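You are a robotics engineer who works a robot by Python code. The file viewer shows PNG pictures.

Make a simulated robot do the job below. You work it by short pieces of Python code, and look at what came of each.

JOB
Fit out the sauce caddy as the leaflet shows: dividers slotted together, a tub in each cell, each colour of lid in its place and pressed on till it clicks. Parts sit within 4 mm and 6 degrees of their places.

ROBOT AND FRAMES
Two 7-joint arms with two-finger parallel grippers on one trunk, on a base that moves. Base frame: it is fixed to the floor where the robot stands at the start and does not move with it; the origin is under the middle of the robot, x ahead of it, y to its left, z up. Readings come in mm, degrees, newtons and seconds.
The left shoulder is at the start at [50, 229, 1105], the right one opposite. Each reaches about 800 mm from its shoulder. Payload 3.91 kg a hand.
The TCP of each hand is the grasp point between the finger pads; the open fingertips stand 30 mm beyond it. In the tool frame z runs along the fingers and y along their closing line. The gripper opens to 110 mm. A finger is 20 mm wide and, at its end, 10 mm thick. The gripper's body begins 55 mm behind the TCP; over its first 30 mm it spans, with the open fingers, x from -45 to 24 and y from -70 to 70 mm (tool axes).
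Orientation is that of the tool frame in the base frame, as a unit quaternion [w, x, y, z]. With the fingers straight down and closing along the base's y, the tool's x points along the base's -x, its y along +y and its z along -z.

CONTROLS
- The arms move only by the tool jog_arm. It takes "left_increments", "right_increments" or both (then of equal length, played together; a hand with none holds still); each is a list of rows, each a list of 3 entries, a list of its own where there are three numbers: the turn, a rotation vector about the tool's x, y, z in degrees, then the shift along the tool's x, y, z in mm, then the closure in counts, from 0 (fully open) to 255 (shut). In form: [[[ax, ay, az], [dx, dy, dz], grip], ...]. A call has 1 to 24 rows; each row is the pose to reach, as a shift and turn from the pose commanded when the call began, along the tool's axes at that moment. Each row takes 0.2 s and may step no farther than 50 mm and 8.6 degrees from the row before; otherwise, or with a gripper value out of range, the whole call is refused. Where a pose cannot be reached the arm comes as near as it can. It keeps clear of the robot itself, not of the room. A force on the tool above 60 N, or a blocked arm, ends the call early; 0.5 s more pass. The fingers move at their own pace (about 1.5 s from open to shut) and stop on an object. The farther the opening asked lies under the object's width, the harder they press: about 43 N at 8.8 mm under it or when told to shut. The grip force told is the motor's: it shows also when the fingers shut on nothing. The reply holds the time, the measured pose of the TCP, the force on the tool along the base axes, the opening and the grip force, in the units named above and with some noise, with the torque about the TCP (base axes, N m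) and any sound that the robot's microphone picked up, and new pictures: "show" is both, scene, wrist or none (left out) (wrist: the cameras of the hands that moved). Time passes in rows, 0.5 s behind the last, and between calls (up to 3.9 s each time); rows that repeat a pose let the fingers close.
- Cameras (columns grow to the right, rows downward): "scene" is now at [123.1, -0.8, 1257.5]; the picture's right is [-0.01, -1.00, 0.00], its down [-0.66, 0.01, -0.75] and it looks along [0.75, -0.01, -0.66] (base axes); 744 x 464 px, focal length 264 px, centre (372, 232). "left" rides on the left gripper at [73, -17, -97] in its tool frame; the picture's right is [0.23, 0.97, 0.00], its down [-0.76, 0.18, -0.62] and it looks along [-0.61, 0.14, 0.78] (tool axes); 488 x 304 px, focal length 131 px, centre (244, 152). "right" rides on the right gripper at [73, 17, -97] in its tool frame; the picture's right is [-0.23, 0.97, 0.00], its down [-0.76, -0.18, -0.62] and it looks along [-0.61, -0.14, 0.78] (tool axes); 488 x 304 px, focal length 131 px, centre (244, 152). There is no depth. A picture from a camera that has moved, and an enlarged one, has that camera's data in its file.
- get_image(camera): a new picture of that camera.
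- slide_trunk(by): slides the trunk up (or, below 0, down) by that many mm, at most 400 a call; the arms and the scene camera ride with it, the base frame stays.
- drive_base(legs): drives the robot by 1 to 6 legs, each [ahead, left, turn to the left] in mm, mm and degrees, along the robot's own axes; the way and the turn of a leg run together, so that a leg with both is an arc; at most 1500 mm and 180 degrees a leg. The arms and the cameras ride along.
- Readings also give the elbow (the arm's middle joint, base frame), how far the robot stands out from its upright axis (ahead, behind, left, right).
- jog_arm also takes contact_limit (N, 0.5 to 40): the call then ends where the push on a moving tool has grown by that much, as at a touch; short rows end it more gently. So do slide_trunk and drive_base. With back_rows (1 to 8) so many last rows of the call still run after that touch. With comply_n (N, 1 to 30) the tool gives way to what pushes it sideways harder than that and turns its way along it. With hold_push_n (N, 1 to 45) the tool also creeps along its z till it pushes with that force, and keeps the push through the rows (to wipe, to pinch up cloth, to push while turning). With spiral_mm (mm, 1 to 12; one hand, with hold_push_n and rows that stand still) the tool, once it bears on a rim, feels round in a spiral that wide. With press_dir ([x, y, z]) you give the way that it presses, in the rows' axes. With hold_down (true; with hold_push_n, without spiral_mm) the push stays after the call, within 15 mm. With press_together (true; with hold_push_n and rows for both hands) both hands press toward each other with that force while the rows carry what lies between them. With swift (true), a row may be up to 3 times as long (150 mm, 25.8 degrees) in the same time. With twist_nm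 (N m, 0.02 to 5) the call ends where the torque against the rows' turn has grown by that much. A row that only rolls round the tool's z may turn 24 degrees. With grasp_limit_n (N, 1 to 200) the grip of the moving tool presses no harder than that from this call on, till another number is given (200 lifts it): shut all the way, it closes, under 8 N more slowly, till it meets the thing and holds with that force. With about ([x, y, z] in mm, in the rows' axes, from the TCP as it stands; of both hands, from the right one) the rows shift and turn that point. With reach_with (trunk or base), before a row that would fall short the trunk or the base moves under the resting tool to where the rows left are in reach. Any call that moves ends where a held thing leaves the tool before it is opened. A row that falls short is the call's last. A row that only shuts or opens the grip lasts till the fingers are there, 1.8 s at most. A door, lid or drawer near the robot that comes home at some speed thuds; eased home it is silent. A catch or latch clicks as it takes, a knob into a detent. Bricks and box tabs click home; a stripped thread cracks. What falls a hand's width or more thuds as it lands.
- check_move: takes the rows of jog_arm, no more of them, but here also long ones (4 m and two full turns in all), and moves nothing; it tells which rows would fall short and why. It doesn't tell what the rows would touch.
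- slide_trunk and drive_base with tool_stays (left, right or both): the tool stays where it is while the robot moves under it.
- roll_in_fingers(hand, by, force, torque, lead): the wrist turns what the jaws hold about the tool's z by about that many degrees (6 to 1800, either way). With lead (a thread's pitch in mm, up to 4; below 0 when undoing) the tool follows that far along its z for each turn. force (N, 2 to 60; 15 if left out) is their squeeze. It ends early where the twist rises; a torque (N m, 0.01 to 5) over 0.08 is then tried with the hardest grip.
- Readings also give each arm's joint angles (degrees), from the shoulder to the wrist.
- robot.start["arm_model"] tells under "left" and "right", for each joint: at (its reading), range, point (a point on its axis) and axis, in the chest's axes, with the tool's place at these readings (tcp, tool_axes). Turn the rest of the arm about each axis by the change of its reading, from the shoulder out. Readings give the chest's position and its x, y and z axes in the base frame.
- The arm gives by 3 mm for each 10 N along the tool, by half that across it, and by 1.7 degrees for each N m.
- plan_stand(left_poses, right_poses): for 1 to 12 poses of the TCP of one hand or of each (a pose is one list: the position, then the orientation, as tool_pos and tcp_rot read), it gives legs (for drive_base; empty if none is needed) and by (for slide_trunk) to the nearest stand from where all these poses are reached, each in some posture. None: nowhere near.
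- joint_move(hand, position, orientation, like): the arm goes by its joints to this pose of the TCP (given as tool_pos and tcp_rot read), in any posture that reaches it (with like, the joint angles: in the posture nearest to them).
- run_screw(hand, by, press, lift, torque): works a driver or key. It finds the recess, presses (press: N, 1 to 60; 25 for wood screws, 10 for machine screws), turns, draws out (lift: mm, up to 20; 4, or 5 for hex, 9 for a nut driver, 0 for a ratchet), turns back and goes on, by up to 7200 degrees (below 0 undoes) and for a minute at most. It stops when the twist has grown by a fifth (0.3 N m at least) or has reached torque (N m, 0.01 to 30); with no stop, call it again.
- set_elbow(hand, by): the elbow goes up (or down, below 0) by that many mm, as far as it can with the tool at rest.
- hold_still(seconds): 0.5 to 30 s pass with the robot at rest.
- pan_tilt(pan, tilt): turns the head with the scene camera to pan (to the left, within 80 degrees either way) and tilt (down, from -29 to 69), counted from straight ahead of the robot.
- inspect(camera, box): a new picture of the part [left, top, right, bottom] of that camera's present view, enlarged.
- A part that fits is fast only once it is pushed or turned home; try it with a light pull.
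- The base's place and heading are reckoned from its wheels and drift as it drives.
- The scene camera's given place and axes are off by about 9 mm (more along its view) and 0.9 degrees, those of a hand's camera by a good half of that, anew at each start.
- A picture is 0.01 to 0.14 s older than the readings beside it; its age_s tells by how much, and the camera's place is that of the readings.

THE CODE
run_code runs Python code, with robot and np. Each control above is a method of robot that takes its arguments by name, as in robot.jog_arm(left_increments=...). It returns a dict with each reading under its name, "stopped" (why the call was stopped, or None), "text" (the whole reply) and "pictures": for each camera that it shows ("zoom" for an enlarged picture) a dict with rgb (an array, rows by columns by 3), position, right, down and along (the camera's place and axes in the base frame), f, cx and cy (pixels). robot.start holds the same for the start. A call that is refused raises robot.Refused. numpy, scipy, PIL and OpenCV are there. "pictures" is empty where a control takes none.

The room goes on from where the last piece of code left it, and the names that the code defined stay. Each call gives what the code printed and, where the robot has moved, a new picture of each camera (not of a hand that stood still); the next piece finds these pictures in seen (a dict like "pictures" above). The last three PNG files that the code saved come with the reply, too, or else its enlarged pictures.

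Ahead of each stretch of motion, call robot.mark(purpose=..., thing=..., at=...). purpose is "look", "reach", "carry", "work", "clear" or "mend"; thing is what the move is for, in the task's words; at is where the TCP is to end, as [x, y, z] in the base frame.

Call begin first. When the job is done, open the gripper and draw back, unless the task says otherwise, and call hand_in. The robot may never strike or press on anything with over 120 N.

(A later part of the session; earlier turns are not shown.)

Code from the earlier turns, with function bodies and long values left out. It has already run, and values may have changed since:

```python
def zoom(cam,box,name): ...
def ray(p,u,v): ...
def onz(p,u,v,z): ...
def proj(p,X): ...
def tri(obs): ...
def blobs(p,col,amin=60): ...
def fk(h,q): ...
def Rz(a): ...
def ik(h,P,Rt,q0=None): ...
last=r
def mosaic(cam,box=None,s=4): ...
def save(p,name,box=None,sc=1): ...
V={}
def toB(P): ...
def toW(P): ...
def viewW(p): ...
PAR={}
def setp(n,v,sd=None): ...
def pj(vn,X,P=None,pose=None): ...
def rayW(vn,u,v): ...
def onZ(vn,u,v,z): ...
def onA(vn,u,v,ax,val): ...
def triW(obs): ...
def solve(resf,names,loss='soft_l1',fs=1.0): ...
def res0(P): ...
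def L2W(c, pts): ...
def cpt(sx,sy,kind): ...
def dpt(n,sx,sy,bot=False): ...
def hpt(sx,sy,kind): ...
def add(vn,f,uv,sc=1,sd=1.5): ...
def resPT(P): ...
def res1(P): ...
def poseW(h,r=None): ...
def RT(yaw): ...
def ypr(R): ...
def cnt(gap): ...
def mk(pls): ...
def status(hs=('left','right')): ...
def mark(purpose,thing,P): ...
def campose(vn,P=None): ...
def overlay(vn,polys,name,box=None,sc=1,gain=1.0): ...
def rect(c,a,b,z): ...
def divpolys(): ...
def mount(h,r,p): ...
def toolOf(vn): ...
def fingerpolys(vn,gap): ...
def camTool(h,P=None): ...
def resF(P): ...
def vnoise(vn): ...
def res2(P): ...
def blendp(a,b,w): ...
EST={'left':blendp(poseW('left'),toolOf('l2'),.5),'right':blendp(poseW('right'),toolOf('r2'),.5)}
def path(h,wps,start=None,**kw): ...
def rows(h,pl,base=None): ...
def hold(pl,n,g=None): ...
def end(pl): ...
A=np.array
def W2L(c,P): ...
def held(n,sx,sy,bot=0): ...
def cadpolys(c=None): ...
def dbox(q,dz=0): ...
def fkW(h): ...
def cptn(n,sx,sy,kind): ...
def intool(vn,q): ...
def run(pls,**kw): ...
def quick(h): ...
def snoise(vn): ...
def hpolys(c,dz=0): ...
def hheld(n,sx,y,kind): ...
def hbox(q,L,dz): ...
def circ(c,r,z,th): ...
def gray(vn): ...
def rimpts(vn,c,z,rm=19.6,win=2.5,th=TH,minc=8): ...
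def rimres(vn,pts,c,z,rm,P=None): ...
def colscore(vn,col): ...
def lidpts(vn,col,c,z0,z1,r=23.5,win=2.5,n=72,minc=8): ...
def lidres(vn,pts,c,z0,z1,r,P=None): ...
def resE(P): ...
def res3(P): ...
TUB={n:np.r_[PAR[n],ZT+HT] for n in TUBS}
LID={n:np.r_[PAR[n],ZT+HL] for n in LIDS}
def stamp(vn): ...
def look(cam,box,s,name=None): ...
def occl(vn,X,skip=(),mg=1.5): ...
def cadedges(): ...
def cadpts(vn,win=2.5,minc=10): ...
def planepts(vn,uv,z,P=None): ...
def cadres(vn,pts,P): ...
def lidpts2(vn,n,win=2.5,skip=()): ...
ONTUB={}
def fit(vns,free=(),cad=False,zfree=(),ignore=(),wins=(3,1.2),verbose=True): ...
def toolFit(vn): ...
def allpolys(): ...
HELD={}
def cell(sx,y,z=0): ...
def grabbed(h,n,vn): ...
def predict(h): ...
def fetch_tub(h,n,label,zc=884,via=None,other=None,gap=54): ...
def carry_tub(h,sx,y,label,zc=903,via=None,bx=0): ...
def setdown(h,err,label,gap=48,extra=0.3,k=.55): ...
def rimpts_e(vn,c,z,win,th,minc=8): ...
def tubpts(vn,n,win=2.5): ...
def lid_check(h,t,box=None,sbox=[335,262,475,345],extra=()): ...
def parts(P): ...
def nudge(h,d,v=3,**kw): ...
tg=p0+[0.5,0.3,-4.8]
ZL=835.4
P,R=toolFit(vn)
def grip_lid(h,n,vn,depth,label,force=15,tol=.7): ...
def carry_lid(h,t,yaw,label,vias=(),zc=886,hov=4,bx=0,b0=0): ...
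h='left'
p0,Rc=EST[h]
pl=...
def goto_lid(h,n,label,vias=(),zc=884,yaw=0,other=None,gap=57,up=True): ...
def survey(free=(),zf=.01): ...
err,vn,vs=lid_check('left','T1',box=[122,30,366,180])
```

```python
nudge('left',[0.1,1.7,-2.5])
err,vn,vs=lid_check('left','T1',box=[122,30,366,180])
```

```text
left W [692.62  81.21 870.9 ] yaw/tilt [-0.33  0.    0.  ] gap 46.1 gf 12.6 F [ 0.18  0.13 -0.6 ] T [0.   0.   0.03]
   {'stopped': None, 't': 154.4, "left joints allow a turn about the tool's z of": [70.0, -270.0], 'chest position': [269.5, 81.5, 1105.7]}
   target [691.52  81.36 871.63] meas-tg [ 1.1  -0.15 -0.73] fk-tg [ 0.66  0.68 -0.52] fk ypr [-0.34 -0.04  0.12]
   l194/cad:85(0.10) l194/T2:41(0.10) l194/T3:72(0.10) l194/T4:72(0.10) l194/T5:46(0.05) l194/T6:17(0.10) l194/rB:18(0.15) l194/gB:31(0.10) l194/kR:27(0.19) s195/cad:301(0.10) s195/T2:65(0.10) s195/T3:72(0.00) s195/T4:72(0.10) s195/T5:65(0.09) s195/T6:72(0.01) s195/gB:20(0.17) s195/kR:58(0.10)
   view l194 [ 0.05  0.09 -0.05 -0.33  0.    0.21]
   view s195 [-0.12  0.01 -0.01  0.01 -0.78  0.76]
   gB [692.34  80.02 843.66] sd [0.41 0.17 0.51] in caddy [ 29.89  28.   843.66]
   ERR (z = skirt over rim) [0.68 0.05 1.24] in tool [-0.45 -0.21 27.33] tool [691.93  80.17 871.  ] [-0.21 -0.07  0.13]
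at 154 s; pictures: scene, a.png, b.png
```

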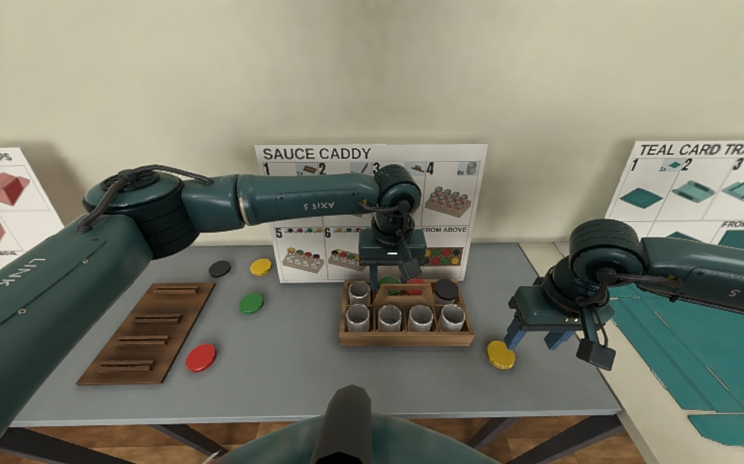

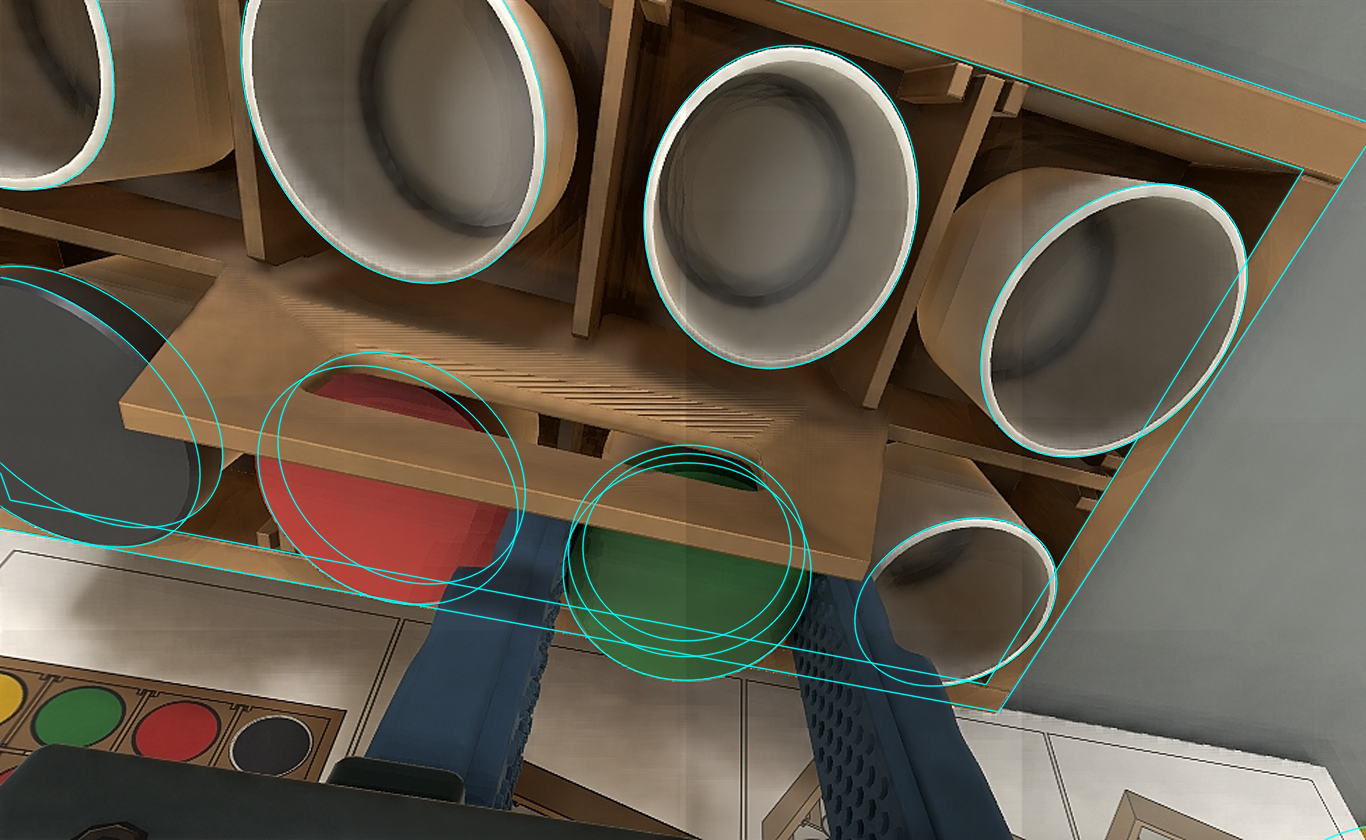

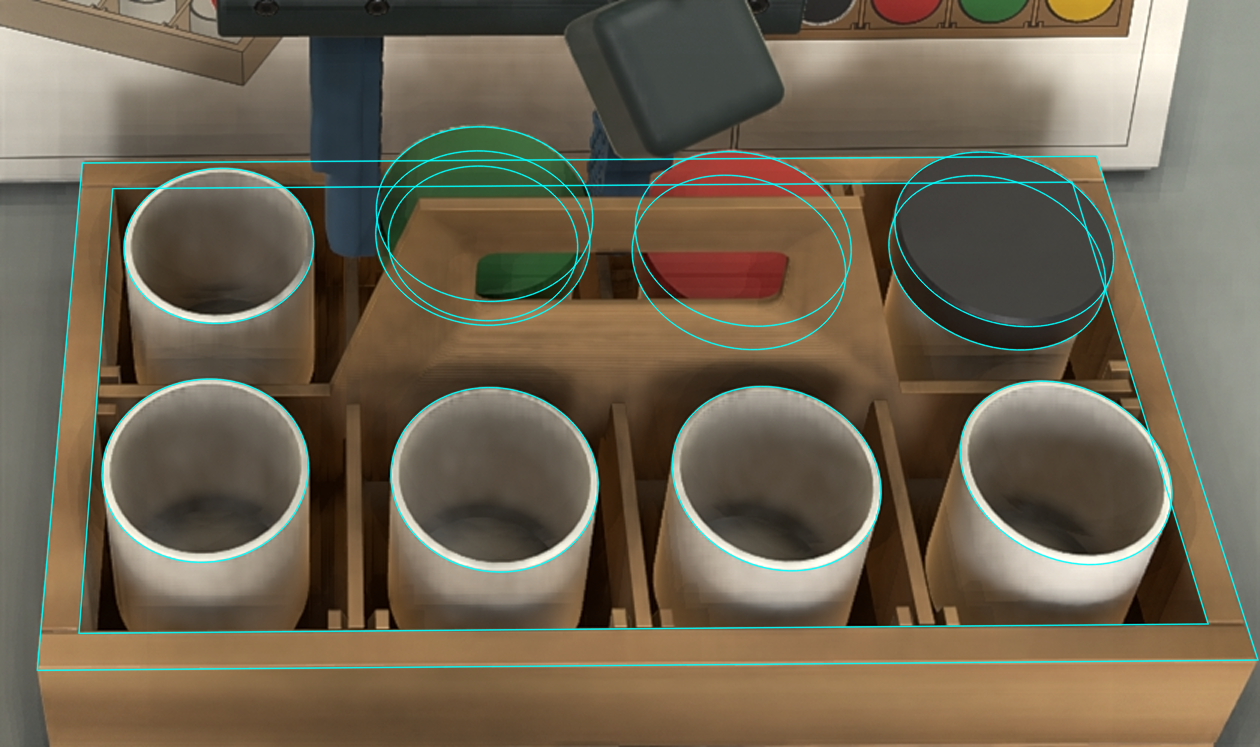

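```python
nudge('left',[-0.4,0.1,-2.8],v=1.6,contact_limit=2.5)
err,vn,vs=lid_check('left','T1',box=[122,30,366,180])
```

```text
left W [690.74  80.37 867.2 ] yaw/tilt [-0.33 -0.01  0.11] gap 46.1 gf 12.2 F [ 0.14 -0.79 -0.3 ] T [-0.01 -0.    0.02]
   {'stopped': None, 't': 155.3, "left joints allow a turn about the tool's z of": [70.0, -270.0], 'chest position': [269.5, 81.5, 1105.7]}
   target [691.51  81.41 868.57] meas-tg [-0.77 -1.04 -1.37] fk-tg [-0.59  0.27 -0.55] fk ypr [-0.38 -0.01  0.08]
   l196/cad:84(0.11) l196/T2:41(0.09) l196/T3:72(0.10) l196/T4:72(0.10) l196/T5:42(0.10) l196/T6:17(0.10) l196/rB:18(0.23) l196/gB:30(0.11) l196/kR:24(0.22) s197/cad:300(0.11) s197/T2:62(0.10) s197/T3:72(0.00) s197/T4:72(0.10) s197/T5:64(0.09) s197/T6:72(0.01) s197/gB:15(0.08) s197/kR:59(0.10)
   view l196 [ 0.04  0.08 -0.05 -0.81  0.37  1.  ]
   view s197 [-0.12  0.01 -0.01  0.04 -0.81  0.82]
   gB [691.36  80.12 840.56] sd [0.44 0.18 0.54] in caddy [ 28.9   28.09 840.56]
   ERR (z = skirt over rim) [-0.31  0.15 -1.86] in tool [-0.51 -0.16 27.39] tool [690.86  80.23 867.95] [-0.2  -0.03  0.12]
at 155 s; pictures: scene, left, a.png, b.png
```

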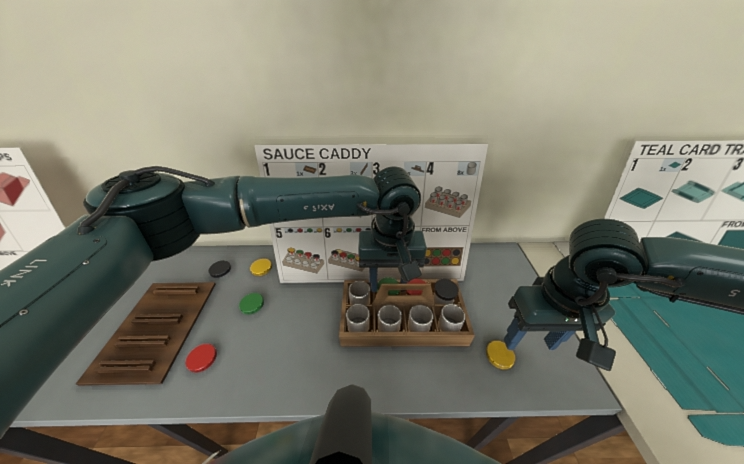

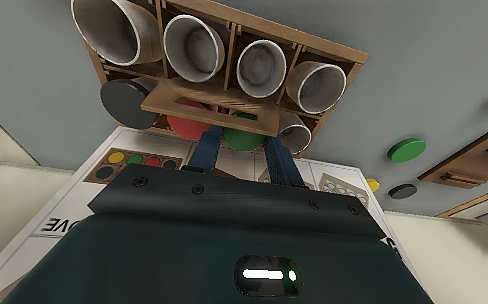

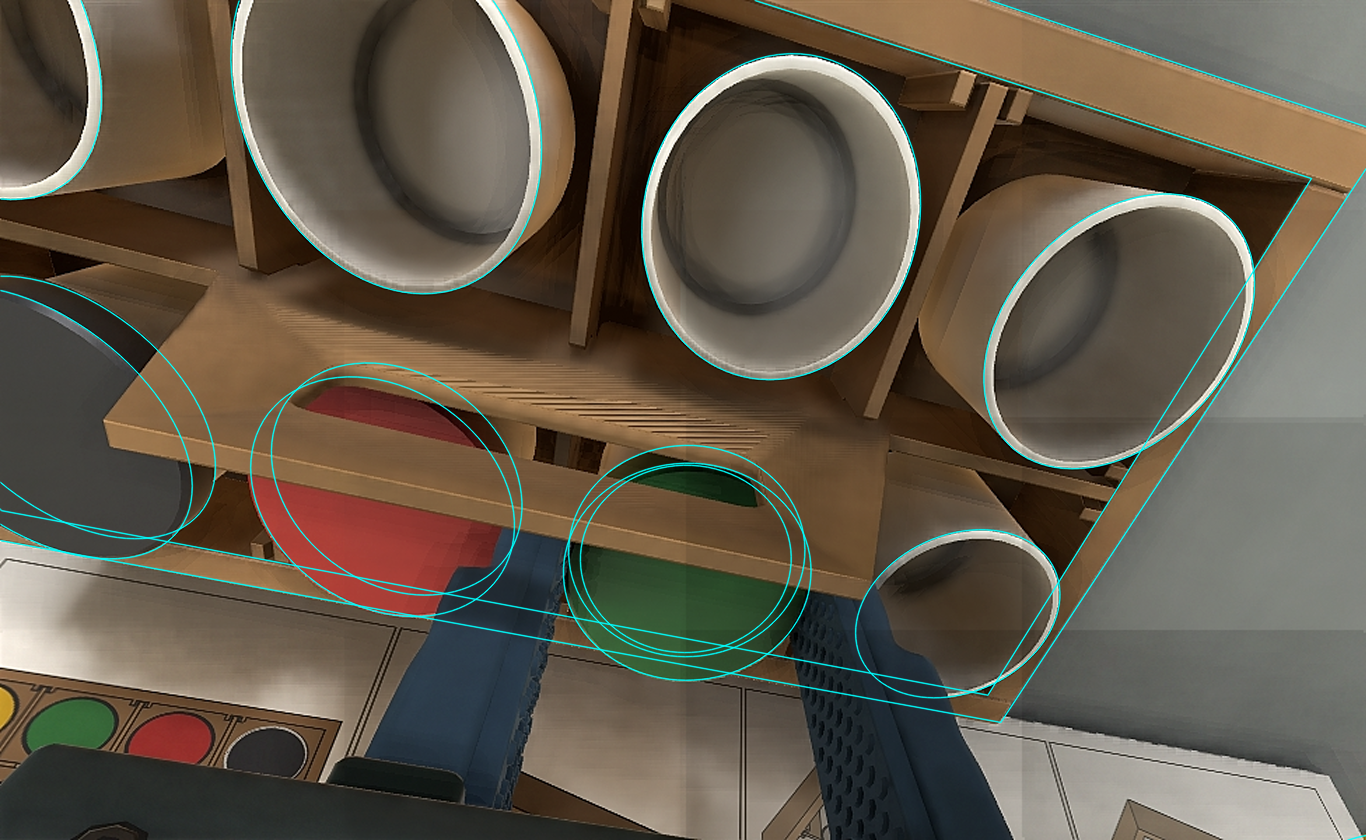

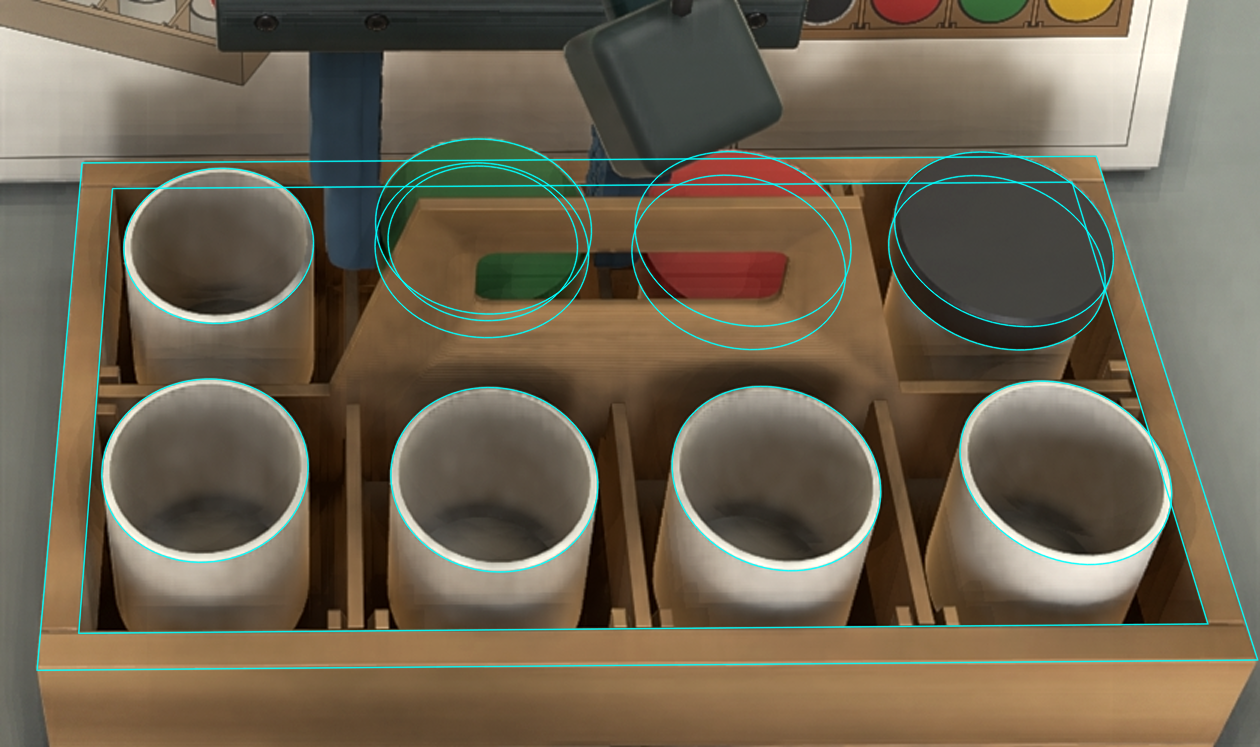

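```python
def release_press(h,t,label,go=51):
    p0,Rc=EST[h];n,o=HELD.pop(h)
    mark('work',label,p0)
    pl=[(p0,Rc,cnt(go)),(p0+[0,0,3],Rc,cnt(go)),(p0+[0,0,6],Rc,cnt(go)),(p0+[0,0,6],Rc,cnt(16))]
    run({h:pl})
    nudge(h,[0,0,-11],v=2.2,contact_limit=8)
    ONTUB[n]=t;LID[n]=np.r_[TUB[t][:2],ZL]
    vn=look(h,[122,30,366,180] if h=='left' else [150,30,400,180],4);fit([vn],ignore=[n],verbose=False);print('   tool at press',toolFit(vn)[0],'heard',last.get('heard'))
    overlay(vn,allpolys(),'a.png',None,1.4,1.3)
release_press('left','T1','green lid')
```

```text
left W [690.67  80.76 873.7 ] yaw/tilt [-0.33 -0.01  0.11] gap 15.7 gf 0.0 F [ 0.6   1.22 -1.2 ] T [0.01 0.02 0.01]
   {'stopped': None, 't': 159.0, "left joints allow a turn about the tool's z of": [70.0, -270.0], 'chest position': [269.5, 81.5, 1105.7]}
   target [691.24  81.04 874.09] meas-tg [-0.57 -0.28 -0.39] fk-tg [-0.64  1.23  0.27] fk ypr [-0.21  0.02  0.05]
left W [690.32  79.89 866.9 ] yaw/tilt [-0.33 -0.01  0.11] gap 15.7 gf 0.0 F [1.09 0.7  0.6 ] T [-0.02 -0.01  0.  ]
   {'stopped': "stopped in row 6 (left hand): the force on the tool changed by as much as was asked; the commanded pose now lies on the row's line, as far along as the tool got", 't': 161.1, "left joints allow a turn about the tool's z of": [70.0, -280.0], 'chest position': [269.4, 81.5, 1105.6], 'heard': 'snap', 'stopped in row 6 (left hand)': "the force on the tool changed by as much as was asked; the commanded pose now lies on the row's line, as far along as the tool got"}
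   target [691.04  80.94 862.95] meas-tg [-0.72 -1.06  3.95] fk-tg [-0.24  1.26  5.01] fk ypr [-0.28 -0.01  0.08]
   tool at press [690.51  80.29 867.57] heard snap
at 161 s; pictures: scene, left, a.png
```

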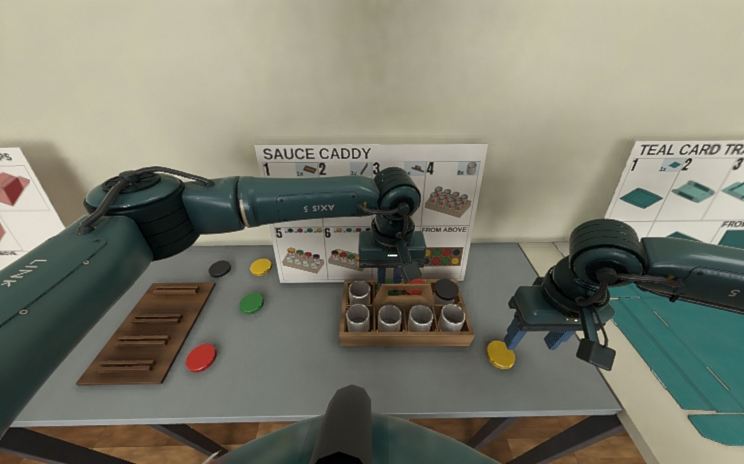

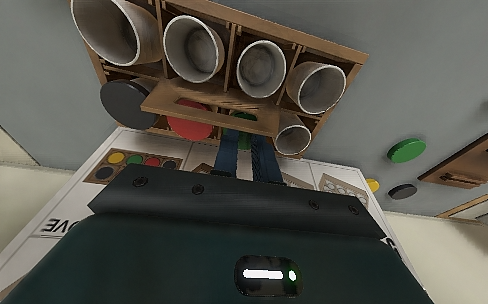

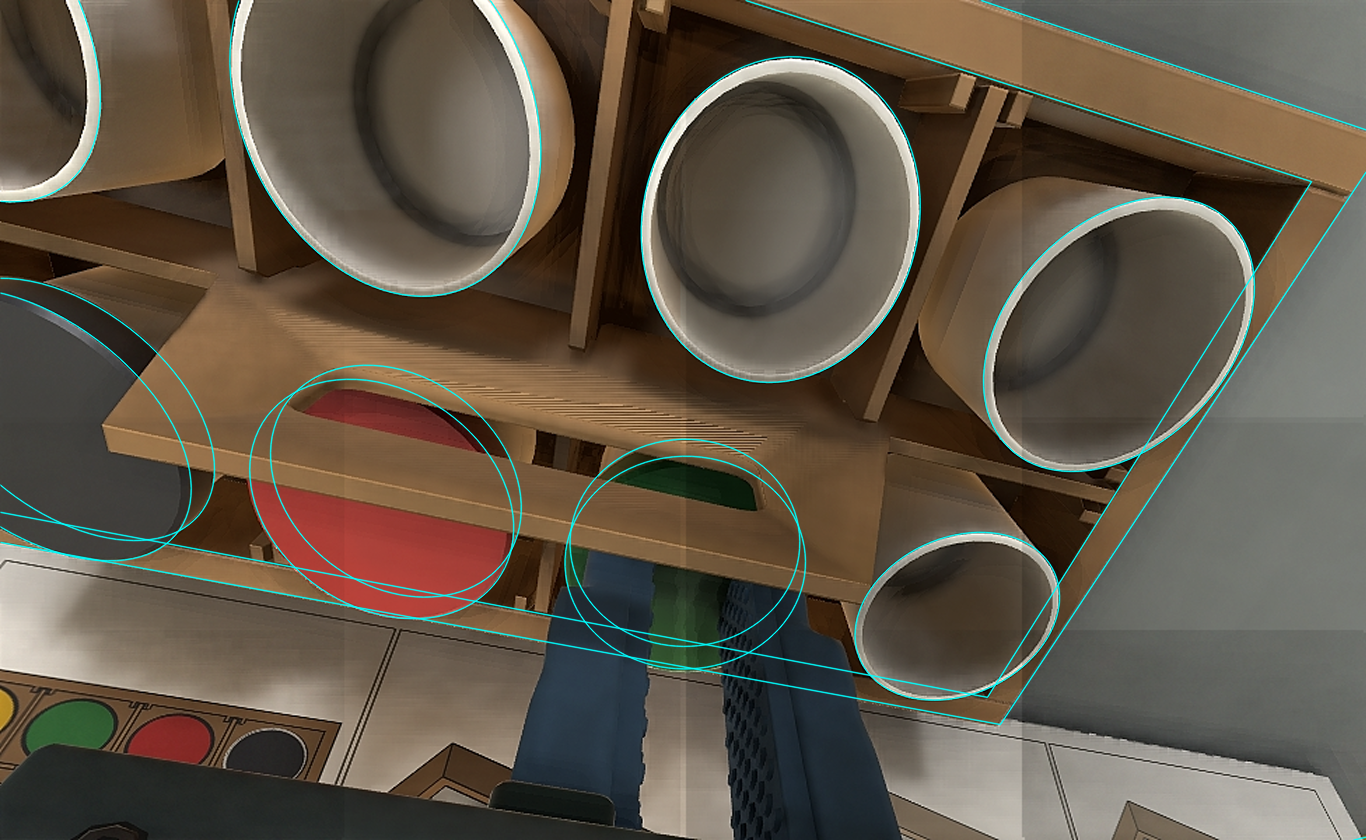

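```python
for uv in [(880,208),(862,100),(846,10)]:
    o,d=rayW('s1',*uv);s=(748+0.282*(o[2]-786)-o[0])/(d[0]-0.282*d[2]);print('leaflet edge',o+s*d)
V['s0']=viewW(dict(seen['scene']))
o,d=rayW('s0',255,145);s=(748+0.282*(o[2]-786)-o[0])/(d[0]-0.282*d[2]);print('top',o+s*d)
# body width from the picture with the hand over the third groove
P=A([663.6,108.6,832.5])
for uv in [(88,210),(748,205),(75,60),(766,60)]: print(onA('s12',uv[0]/1.7,uv[1]/1.7,0,P[0]-24)-P) if 'v_s12' in PAR or True else 0
print(LID['yL'],LID['kL'])
h='left';p0,Rc=EST[h];tg=np.r_[LID['yL'][0],LID['yL'][1]+15,826]
pl=path(h,[(A([p0[0],p0[1],884]),Rc,20),(A([697,190,886]),RT(0),40),(A([712,408,876]),RT(0),40),(tg+[0,4,34],RT(0),30),(tg,RT(0),11)],blend=[8,30,35,14],ease=1.4,grip=cnt(85),gat=.3)
print(len(pl),robot.check_move(**mk({h:pl}))['text'])
for p,R,g in pl: print(p,g)
```

```text
leaflet edge [748.13 321.3  786.47]
leaflet edge [767.25 320.48 854.28]
leaflet edge [781.79 320.38 905.84]
Traceback (most recent call last):
  File "code86", line 4, in <module>
    o,d=rayW('s0',255,145);s=(748+0.282*(o[2]-786)-o[0])/(d[0]-0.282*d[2]);print('top',o+s*d)
        ~~~~^^^^^^^^^^^^^^
  File "code11", line 23, in rayW
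    p=V[vn];R,t=campose(vn);d=R@np.array([(u-p['cx'])/p['f'],(v-p['cy'])/p['f'],1]);return t,d/np.linalg.norm(d)
                ~~~~~~~^^^^
  File "code16", line 7, in campose
    p=V[vn];c=P['c_'+p['cam']];k='v_'+p.get('link',vn)
                     ~^^^^^^^
KeyError: 'cam'
at 161 s; pictures: none, as the robot has not moved
```

```python
V['s0']['cam']='scene'
o,d=rayW('s0',255,145);s=(748+0.282*(o[2]-786)-o[0])/(d[0]-0.282*d[2]);print('top',o+s*d)
P=A([663.6,108.6,832.5])
for uv in [(88,210),(748,205),(75,60),(766,60)]: print(onA('s12',uv[0]/1.7,uv[1]/1.7,0,P[0]-24)-P)
print(LID['yL'],LID['kL'])
h='left';p0,Rc=EST[h];tg=np.r_[LID['yL'][0],LID['yL'][1]+15,826]
pl=path(h,[(A([p0[0],p0[1],884]),Rc,20),(A([697,190,886]),RT(0),40),(A([712,408,876]),RT(0),40),(tg+[0,4,34],RT(0),30),(tg,RT(0),11)],blend=[8,30,35,14],ease=1.4,grip=cnt(85),gat=.3)
print(len(pl),robot.check_move(**mk({h:pl}))['text'])
for p,R,g in pl: print(p,g)
```

```text
top [ 828.89  321.73 1072.83]
[-24.    55.81  58.18]
[-24.   -55.24  57.85]
[-24.    55.06  97.55]
[-24.   -54.71  96.04]
[796.24 378.94 789.45] [791.65 475.96 789.45]
17 every row is in reach
[690.32  79.89 873.72] 218
[691.54 100.05 884.37] 218
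[693.81 137.43 885.05] 218
[695.91 171.86 885.6 ] 218
[697.83 201.76 885.28] 218
[700.07 234.57 883.96] 218
[702.64 271.9  882.24] 58
[705.2  309.22 880.53] 58
[707.77 346.55 878.82] 58
[710.81 381.65 877.09] 58
[729.04 403.   872.86] 58
[757.01 402.63 867.45] 58
[784.33 399.36 862.19] 58
[795.98 396.75 849.65] 58
[796.24 395.5  839.2 ] 58
[796.24 394.36 829.58] 58
[796.24 393.94 826.  ] 58
at 161 s; pictures: scene
```

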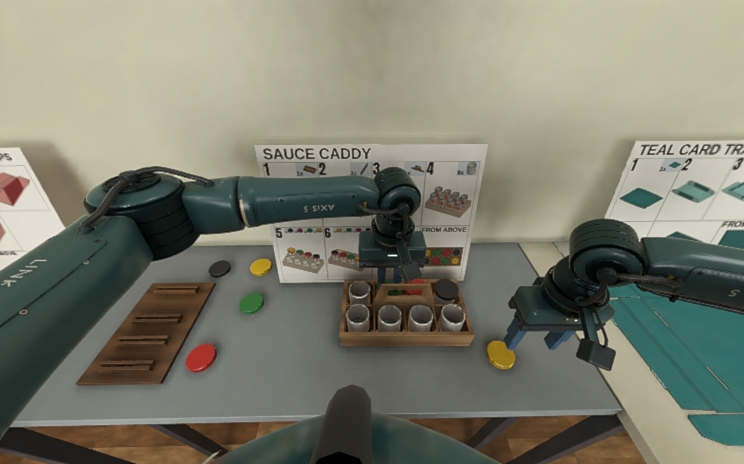

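```python
mark('reach','yellow lid (after pressing the green one)',tg-[0,0,11])
run({h:pl})
vn=look(h,[130,50,370,185],4);fit([vn]);P,R=toolFit(vn);print('tool',P,'   lid in tool',R.T@(LID['yL']-P),R.T@(LID['kL']-P))
overlay(vn,allpolys(),'a.png',None,1.4,1.3)
vs=survey(['rB','kR','gB'])
```

```text
left W [796.11 396.67 824.1 ] yaw/tilt [ 0.13 -0.12  0.1 ] gap 84.5 gf 0.0 F [-0.54 -0.4  -0.1 ] T [-0.01  0.02  0.02]
   {'stopped': None, 't': 164.8, "left joints allow a turn about the tool's z of": [20.0, -320.0], 'chest position': [269.4, 80.1, 1103.0]}
   target [796.24 393.94 826.  ] meas-tg [-0.13  2.73 -1.9 ] fk-tg [ 0.77  2.85 -1.88] fk ypr [0.05 0.05 0.19]
   l200/yL:72(0.10) l200/kL:45(0.23)
   view l200 [ 0.03  0.02 -0.08 -0.84 -0.34 -1.08]
tool [796.25 396.51 824.49]    lid in tool [  0.02 -17.71  34.97] [ 4.53 79.31 35.37]
   s201/cad:318(0.10) s201/T2:72(0.00) s201/T3:72(0.00) s201/T4:72(0.05) s201/T5:67(0.09) s201/T6:72(0.09) s201/rB:22(0.07) s201/gB:32(0.15) s201/kR:59(0.05)
   view s201 [-0.15  0.01 -0.02 -0.01 -1.09  0.88]
   rB [691.38  22.27 835.4 ] sd [0.16 0.24 0.01] in caddy [ 29.07 -29.76 835.4 ]
   kR [690.59 -35.39 835.4 ] sd [0.12 0.13 0.01] in caddy [ 28.43 -87.41 835.4 ]
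   gB [692.38  80.29 835.4 ] sd [0.16 0.18 0.01] in caddy [ 29.93  28.27 835.4 ]
at 165 s; pictures: scene, left, a.png, b.png
```

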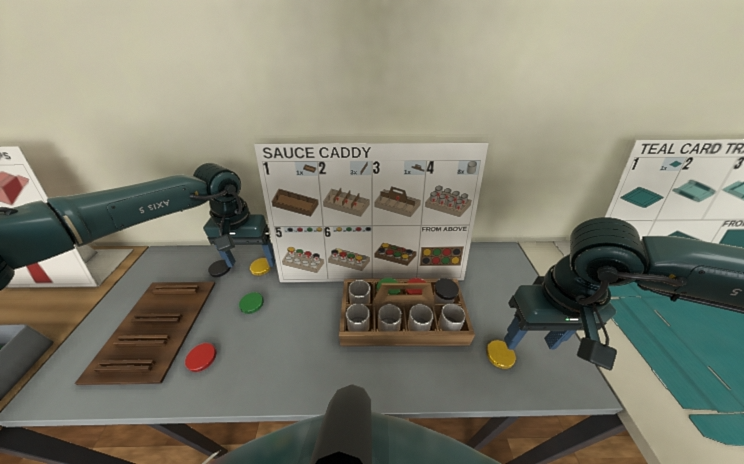

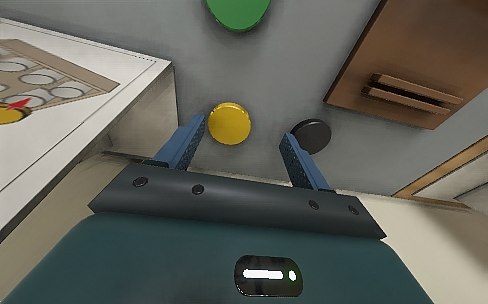

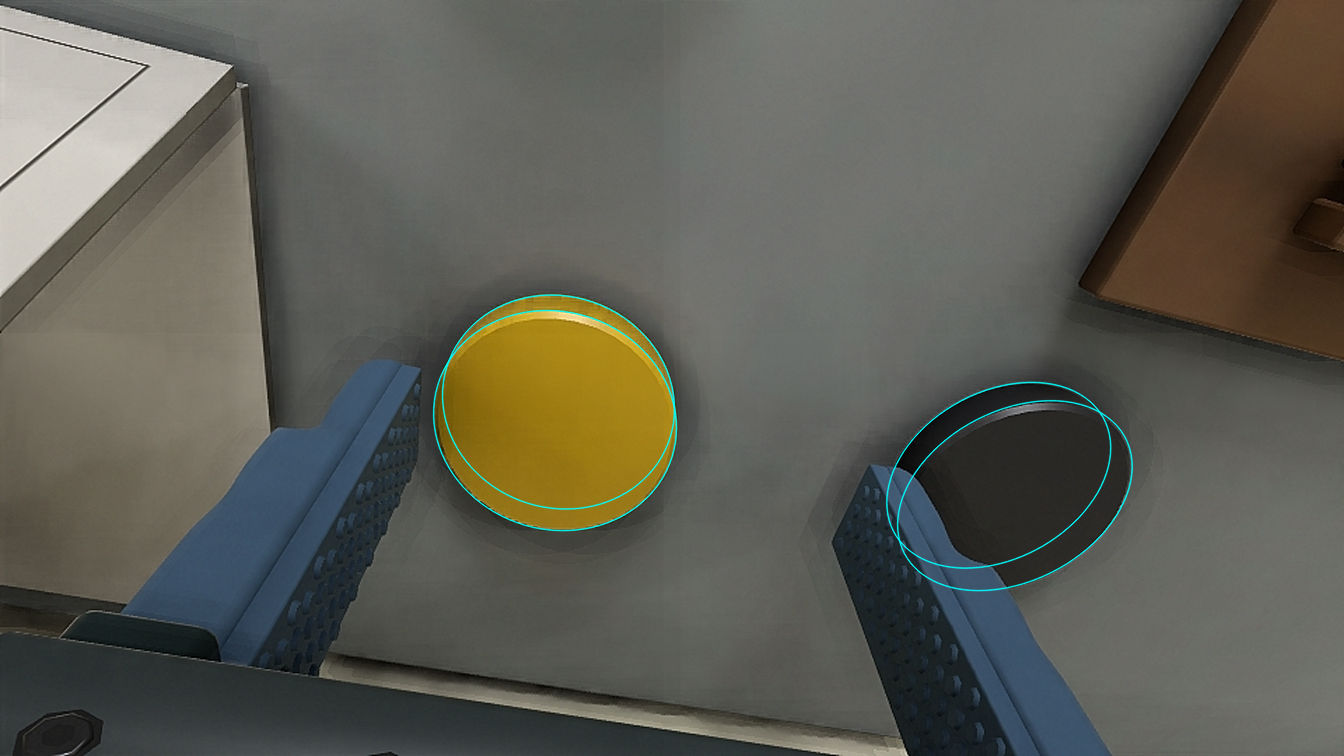

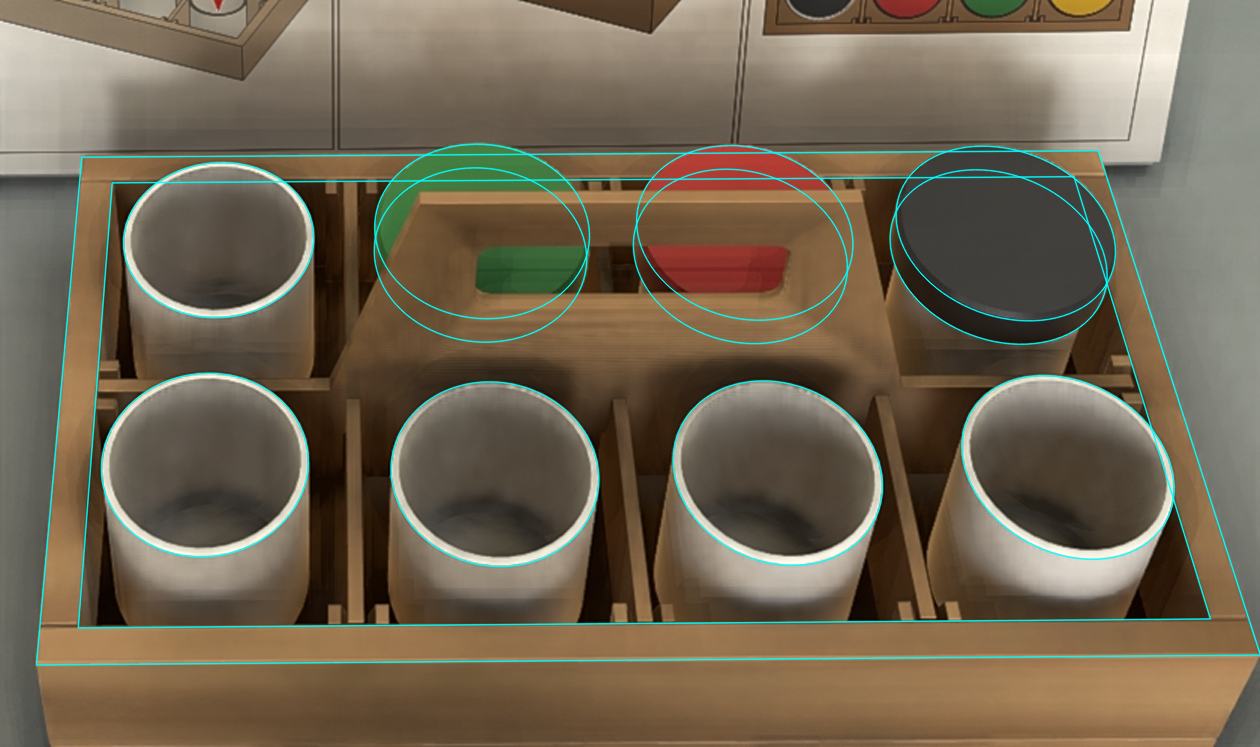

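```python
h='left';p0,Rc=EST[h]
pl=path(h,[(p0+[0,-3.2,-1.5],Rc,4),(p0+[0,-3.2,-10.2],Rc,5)],blend=1,ease=.6)
pl=hold(hold(pl,1),1,cnt(38))
run({h:pl},grasp_limit_n=15)
LID['yL'][:2]=blendp(poseW(h),fkW(h),.3)[0][:2]
v2=look(h,[130,50,370,185],4);fit([v2],free=['yL'],wins=(4.5,2,1.2));grabbed(h,'yL',v2)
overlay(v2,allpolys(),'a.png',None,1.4,1.3)
```

```text
left W [796.84 393.14 814.8 ] yaw/tilt [ 0.13 -0.01  0.11] gap 47.3 gf 12.2 F [ 0.81  1.16 -0.9 ] T [ 0.06 -0.01  0.  ]
   {'stopped': None, 't': 168.7, "left joints allow a turn about the tool's z of": [20.0, -320.0], 'chest position': [269.4, 80.1, 1103.0]}
   target [796.2  391.7  815.13] meas-tg [ 0.64  1.44 -0.34] fk-tg [-0.27  1.16  0.12] fk ypr [0.13 0.04 0.17]
   l202/yL:63(0.06) l202/kL:64(0.05)
   view l202 [ 0.02  0.02 -0.    0.12 -0.38 -0.24]
   yL [795.95 392.4  789.45] sd [0.19 0.2  0.01] in caddy [132.67 340.65 789.45]
   held yL in tool [-0.78 -0.18 25.68]
at 169 s; pictures: scene, left, a.png
```

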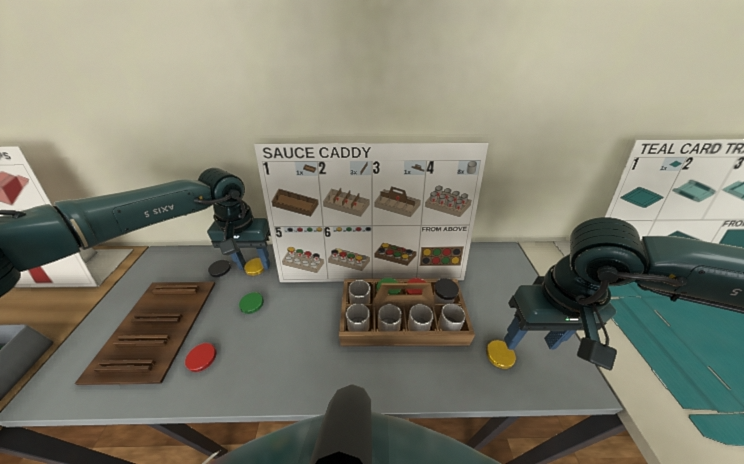

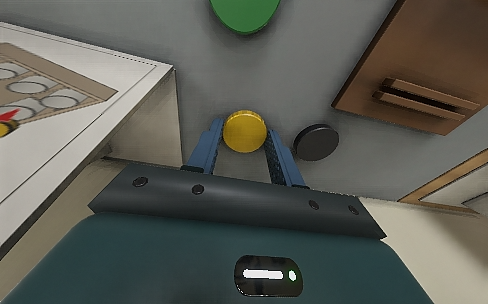

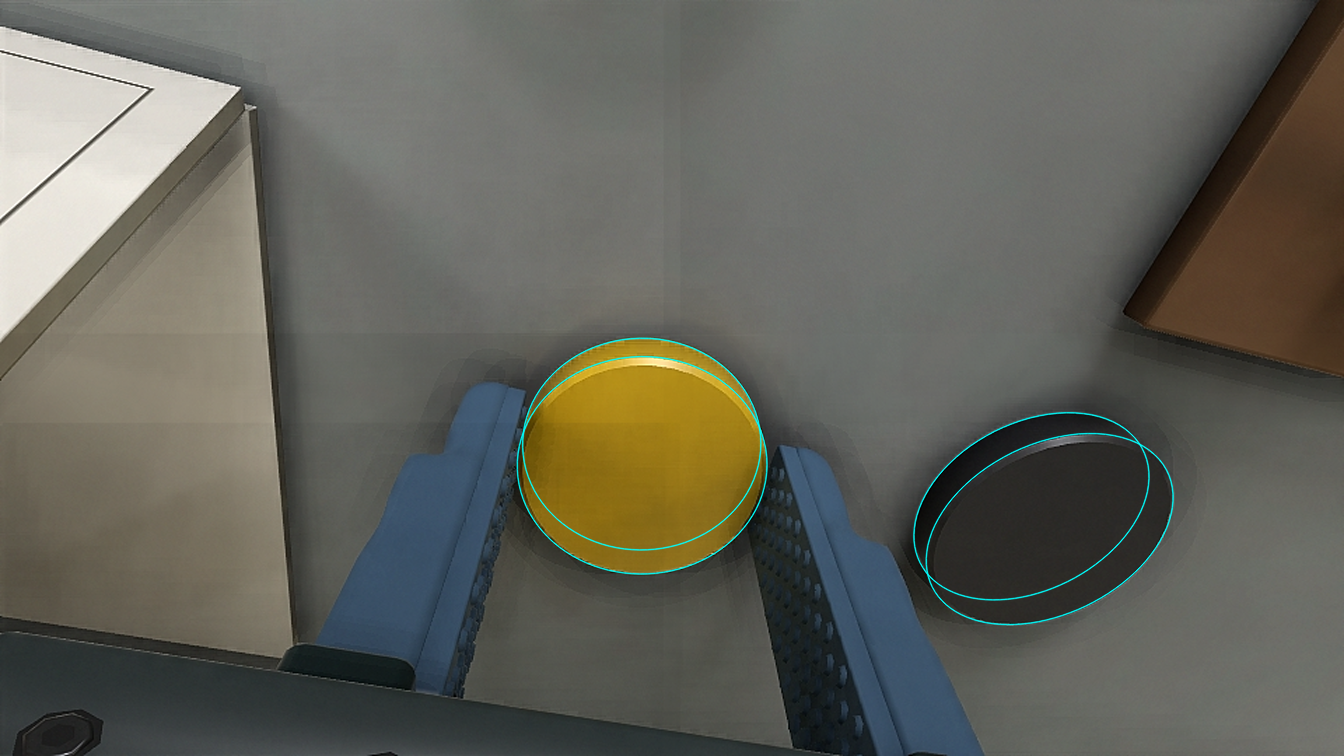

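```python
carry_lid('left','T2',45,'yellow lid',vias=[(692,402,872,0)],hov=3.5)
err,vn,vs=lid_check('left','T2',box=[122,30,366,180])
```

```text
rows 16
left W [690.16 137.23 872.3 ] yaw/tilt [45.02  0.   -0.26] gap 46.5 gf 12.6 F [-0.2   0.57 -0.1 ] T [-0.04  0.   -0.01]
   {'stopped': None, 't': 172.2, "left joints allow a turn about the tool's z of": [110.0, -230.0], 'chest position': [268.3, 80.0, 1105.6]}
   target [690.95 138.09 871.6 ] meas-tg [-0.8  -0.86  0.7 ] fk-tg [-1.89 -1.26  0.92] fk ypr [45.09 -0.16 -0.3 ]
   l203/cad:75(0.30) l203/T3:72(0.11) l203/T4:41(0.01) l203/rB:14(0.10) l203/gB:61(0.24) l203/yL:57(0.12) s204/cad:269(0.10) s204/T3:72(0.01) s204/T4:72(0.10) s204/T5:65(0.09) s204/T6:72(0.01) s204/rB:23(0.06) s204/gB:31(0.19) s204/yL:39(0.16) s204/kR:59(0.07)
   view l203 [ 0.01  0.06  0.   -0.4  -0.34 -0.31]
   view s204 [-0.09  0.02  0.02  0.02 -0.61  0.8 ]
   yL [690.57 137.35 845.76] sd [0.16 0.15 0.25] in caddy [ 27.96  85.32 845.76]
   ERR (z = skirt over rim) [-1.05 -1.17  3.34] in tool [-1.15 -0.16 27.07] tool [689.66 136.77 872.83] [45.17 -0.04 -0.25]
at 172 s; pictures: scene, left, a.png, b.png
```

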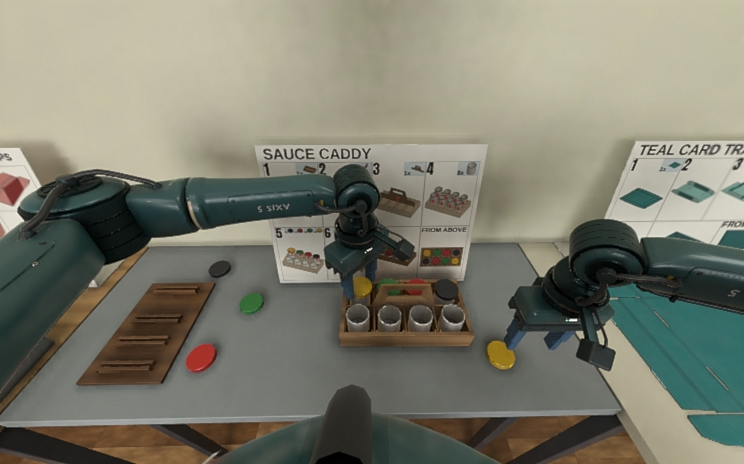

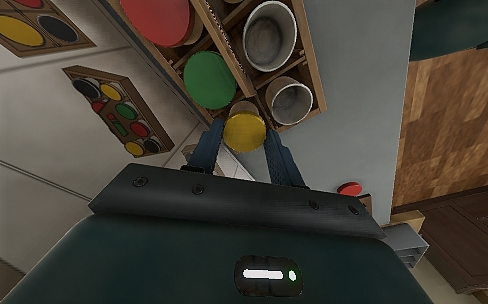

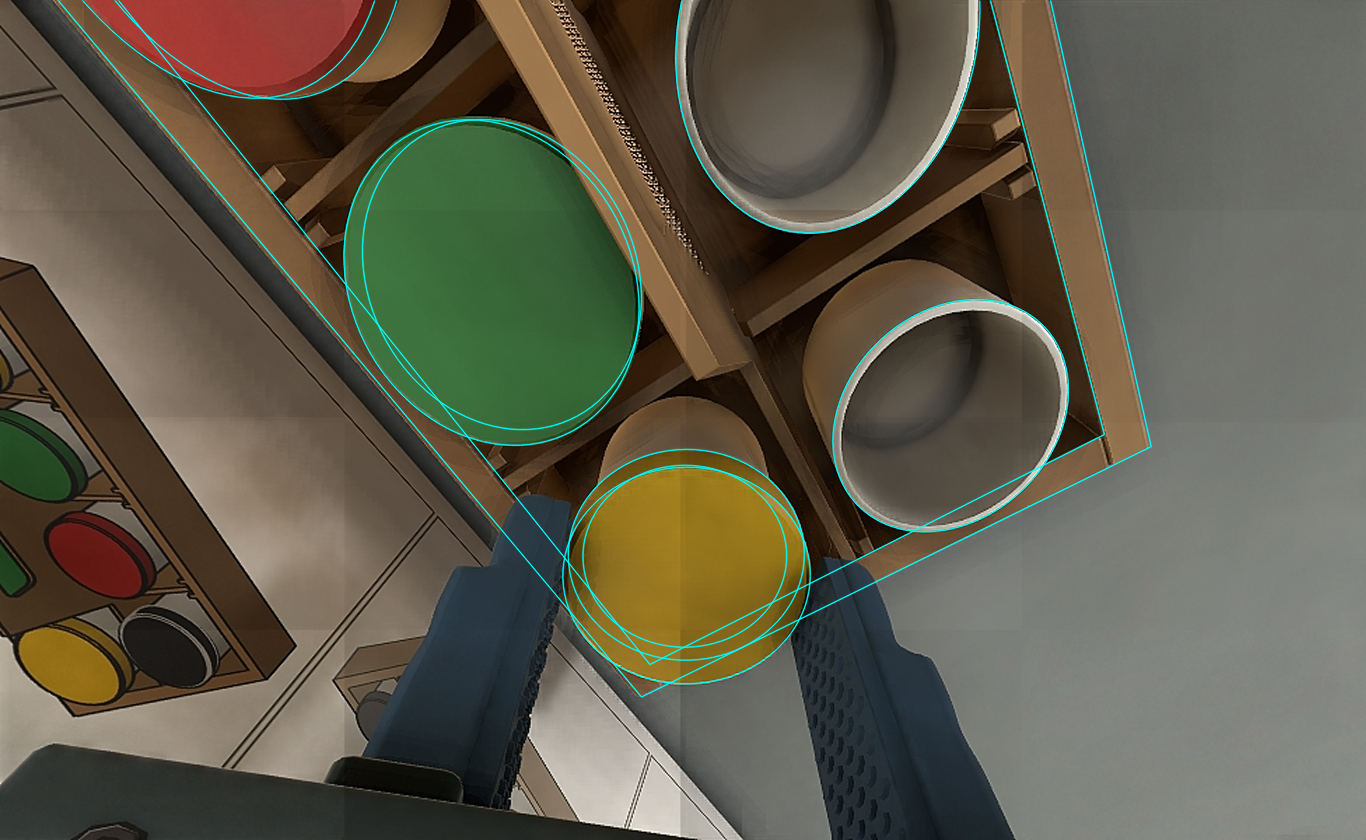

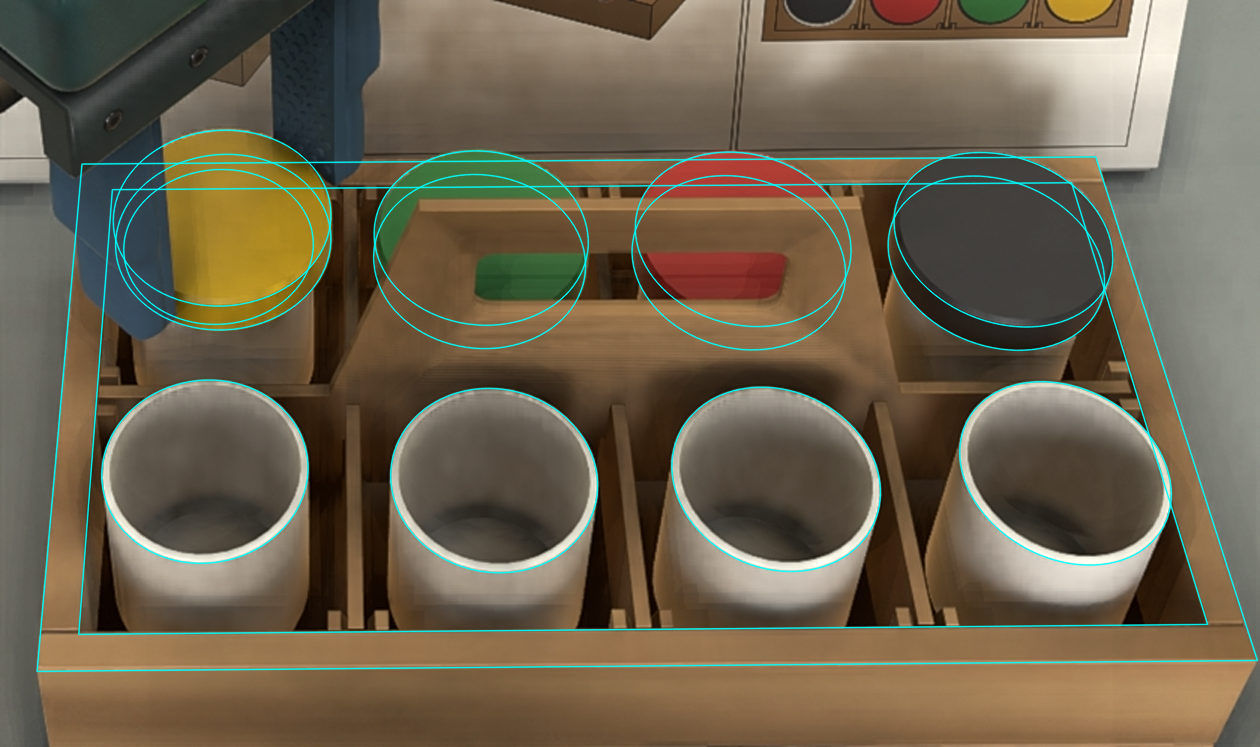

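```python
h='left'
mark('carry','yellow lid on far left tub',EST[h][0]+[0.8,0.9,-9])
nudge(h,[0.8,0.9,-2])
err,vn,vs=lid_check(h,'T2',box=[122,30,366,180])
```

```text
left W [692.01 137.66 871.1 ] yaw/tilt [45.02 -0.04 -0.41] gap 46.5 gf 12.6 F [ 0.03 -0.2   0.1 ] T [ 0.   -0.01  0.03]
   {'stopped': None, 't': 172.9, "left joints allow a turn about the tool's z of": [110.0, -230.0], 'chest position': [268.3, 80.1, 1105.6]}
   target [691.47 138.69 869.84] meas-tg [ 0.54 -1.03  1.26] fk-tg [-1.03 -0.24  0.61] fk ypr [45.07 -0.05 -0.31]
   l205/cad:76(0.30) l205/T3:72(0.10) l205/T4:39(0.08) l205/rB:12(0.18) l205/gB:63(0.22) l205/yL:63(0.13) s206/cad:270(0.10) s206/T3:72(0.00) s206/T4:72(0.10) s206/T5:66(0.10) s206/T6:72(0.01) s206/rB:23(0.06) s206/gB:31(0.19) s206/yL:39(0.10) s206/kR:59(0.06)
   view l205 [ 0.01  0.08 -0.02 -0.56  0.09 -1.25]
   view s206 [-0.11  0.02  0.01  0.05 -0.69  0.82]
   yL [691.76 138.6  843.37] sd [0.16 0.14 0.25] in caddy [ 29.15  86.57 843.37]
   ERR (z = skirt over rim) [0.13 0.08 0.95] in tool [-1.15 -0.22 27.  ] tool [690.83 138.07 870.38] [45.07 -0.08 -0.28]
at 173 s; pictures: scene, a.png, b.png
```

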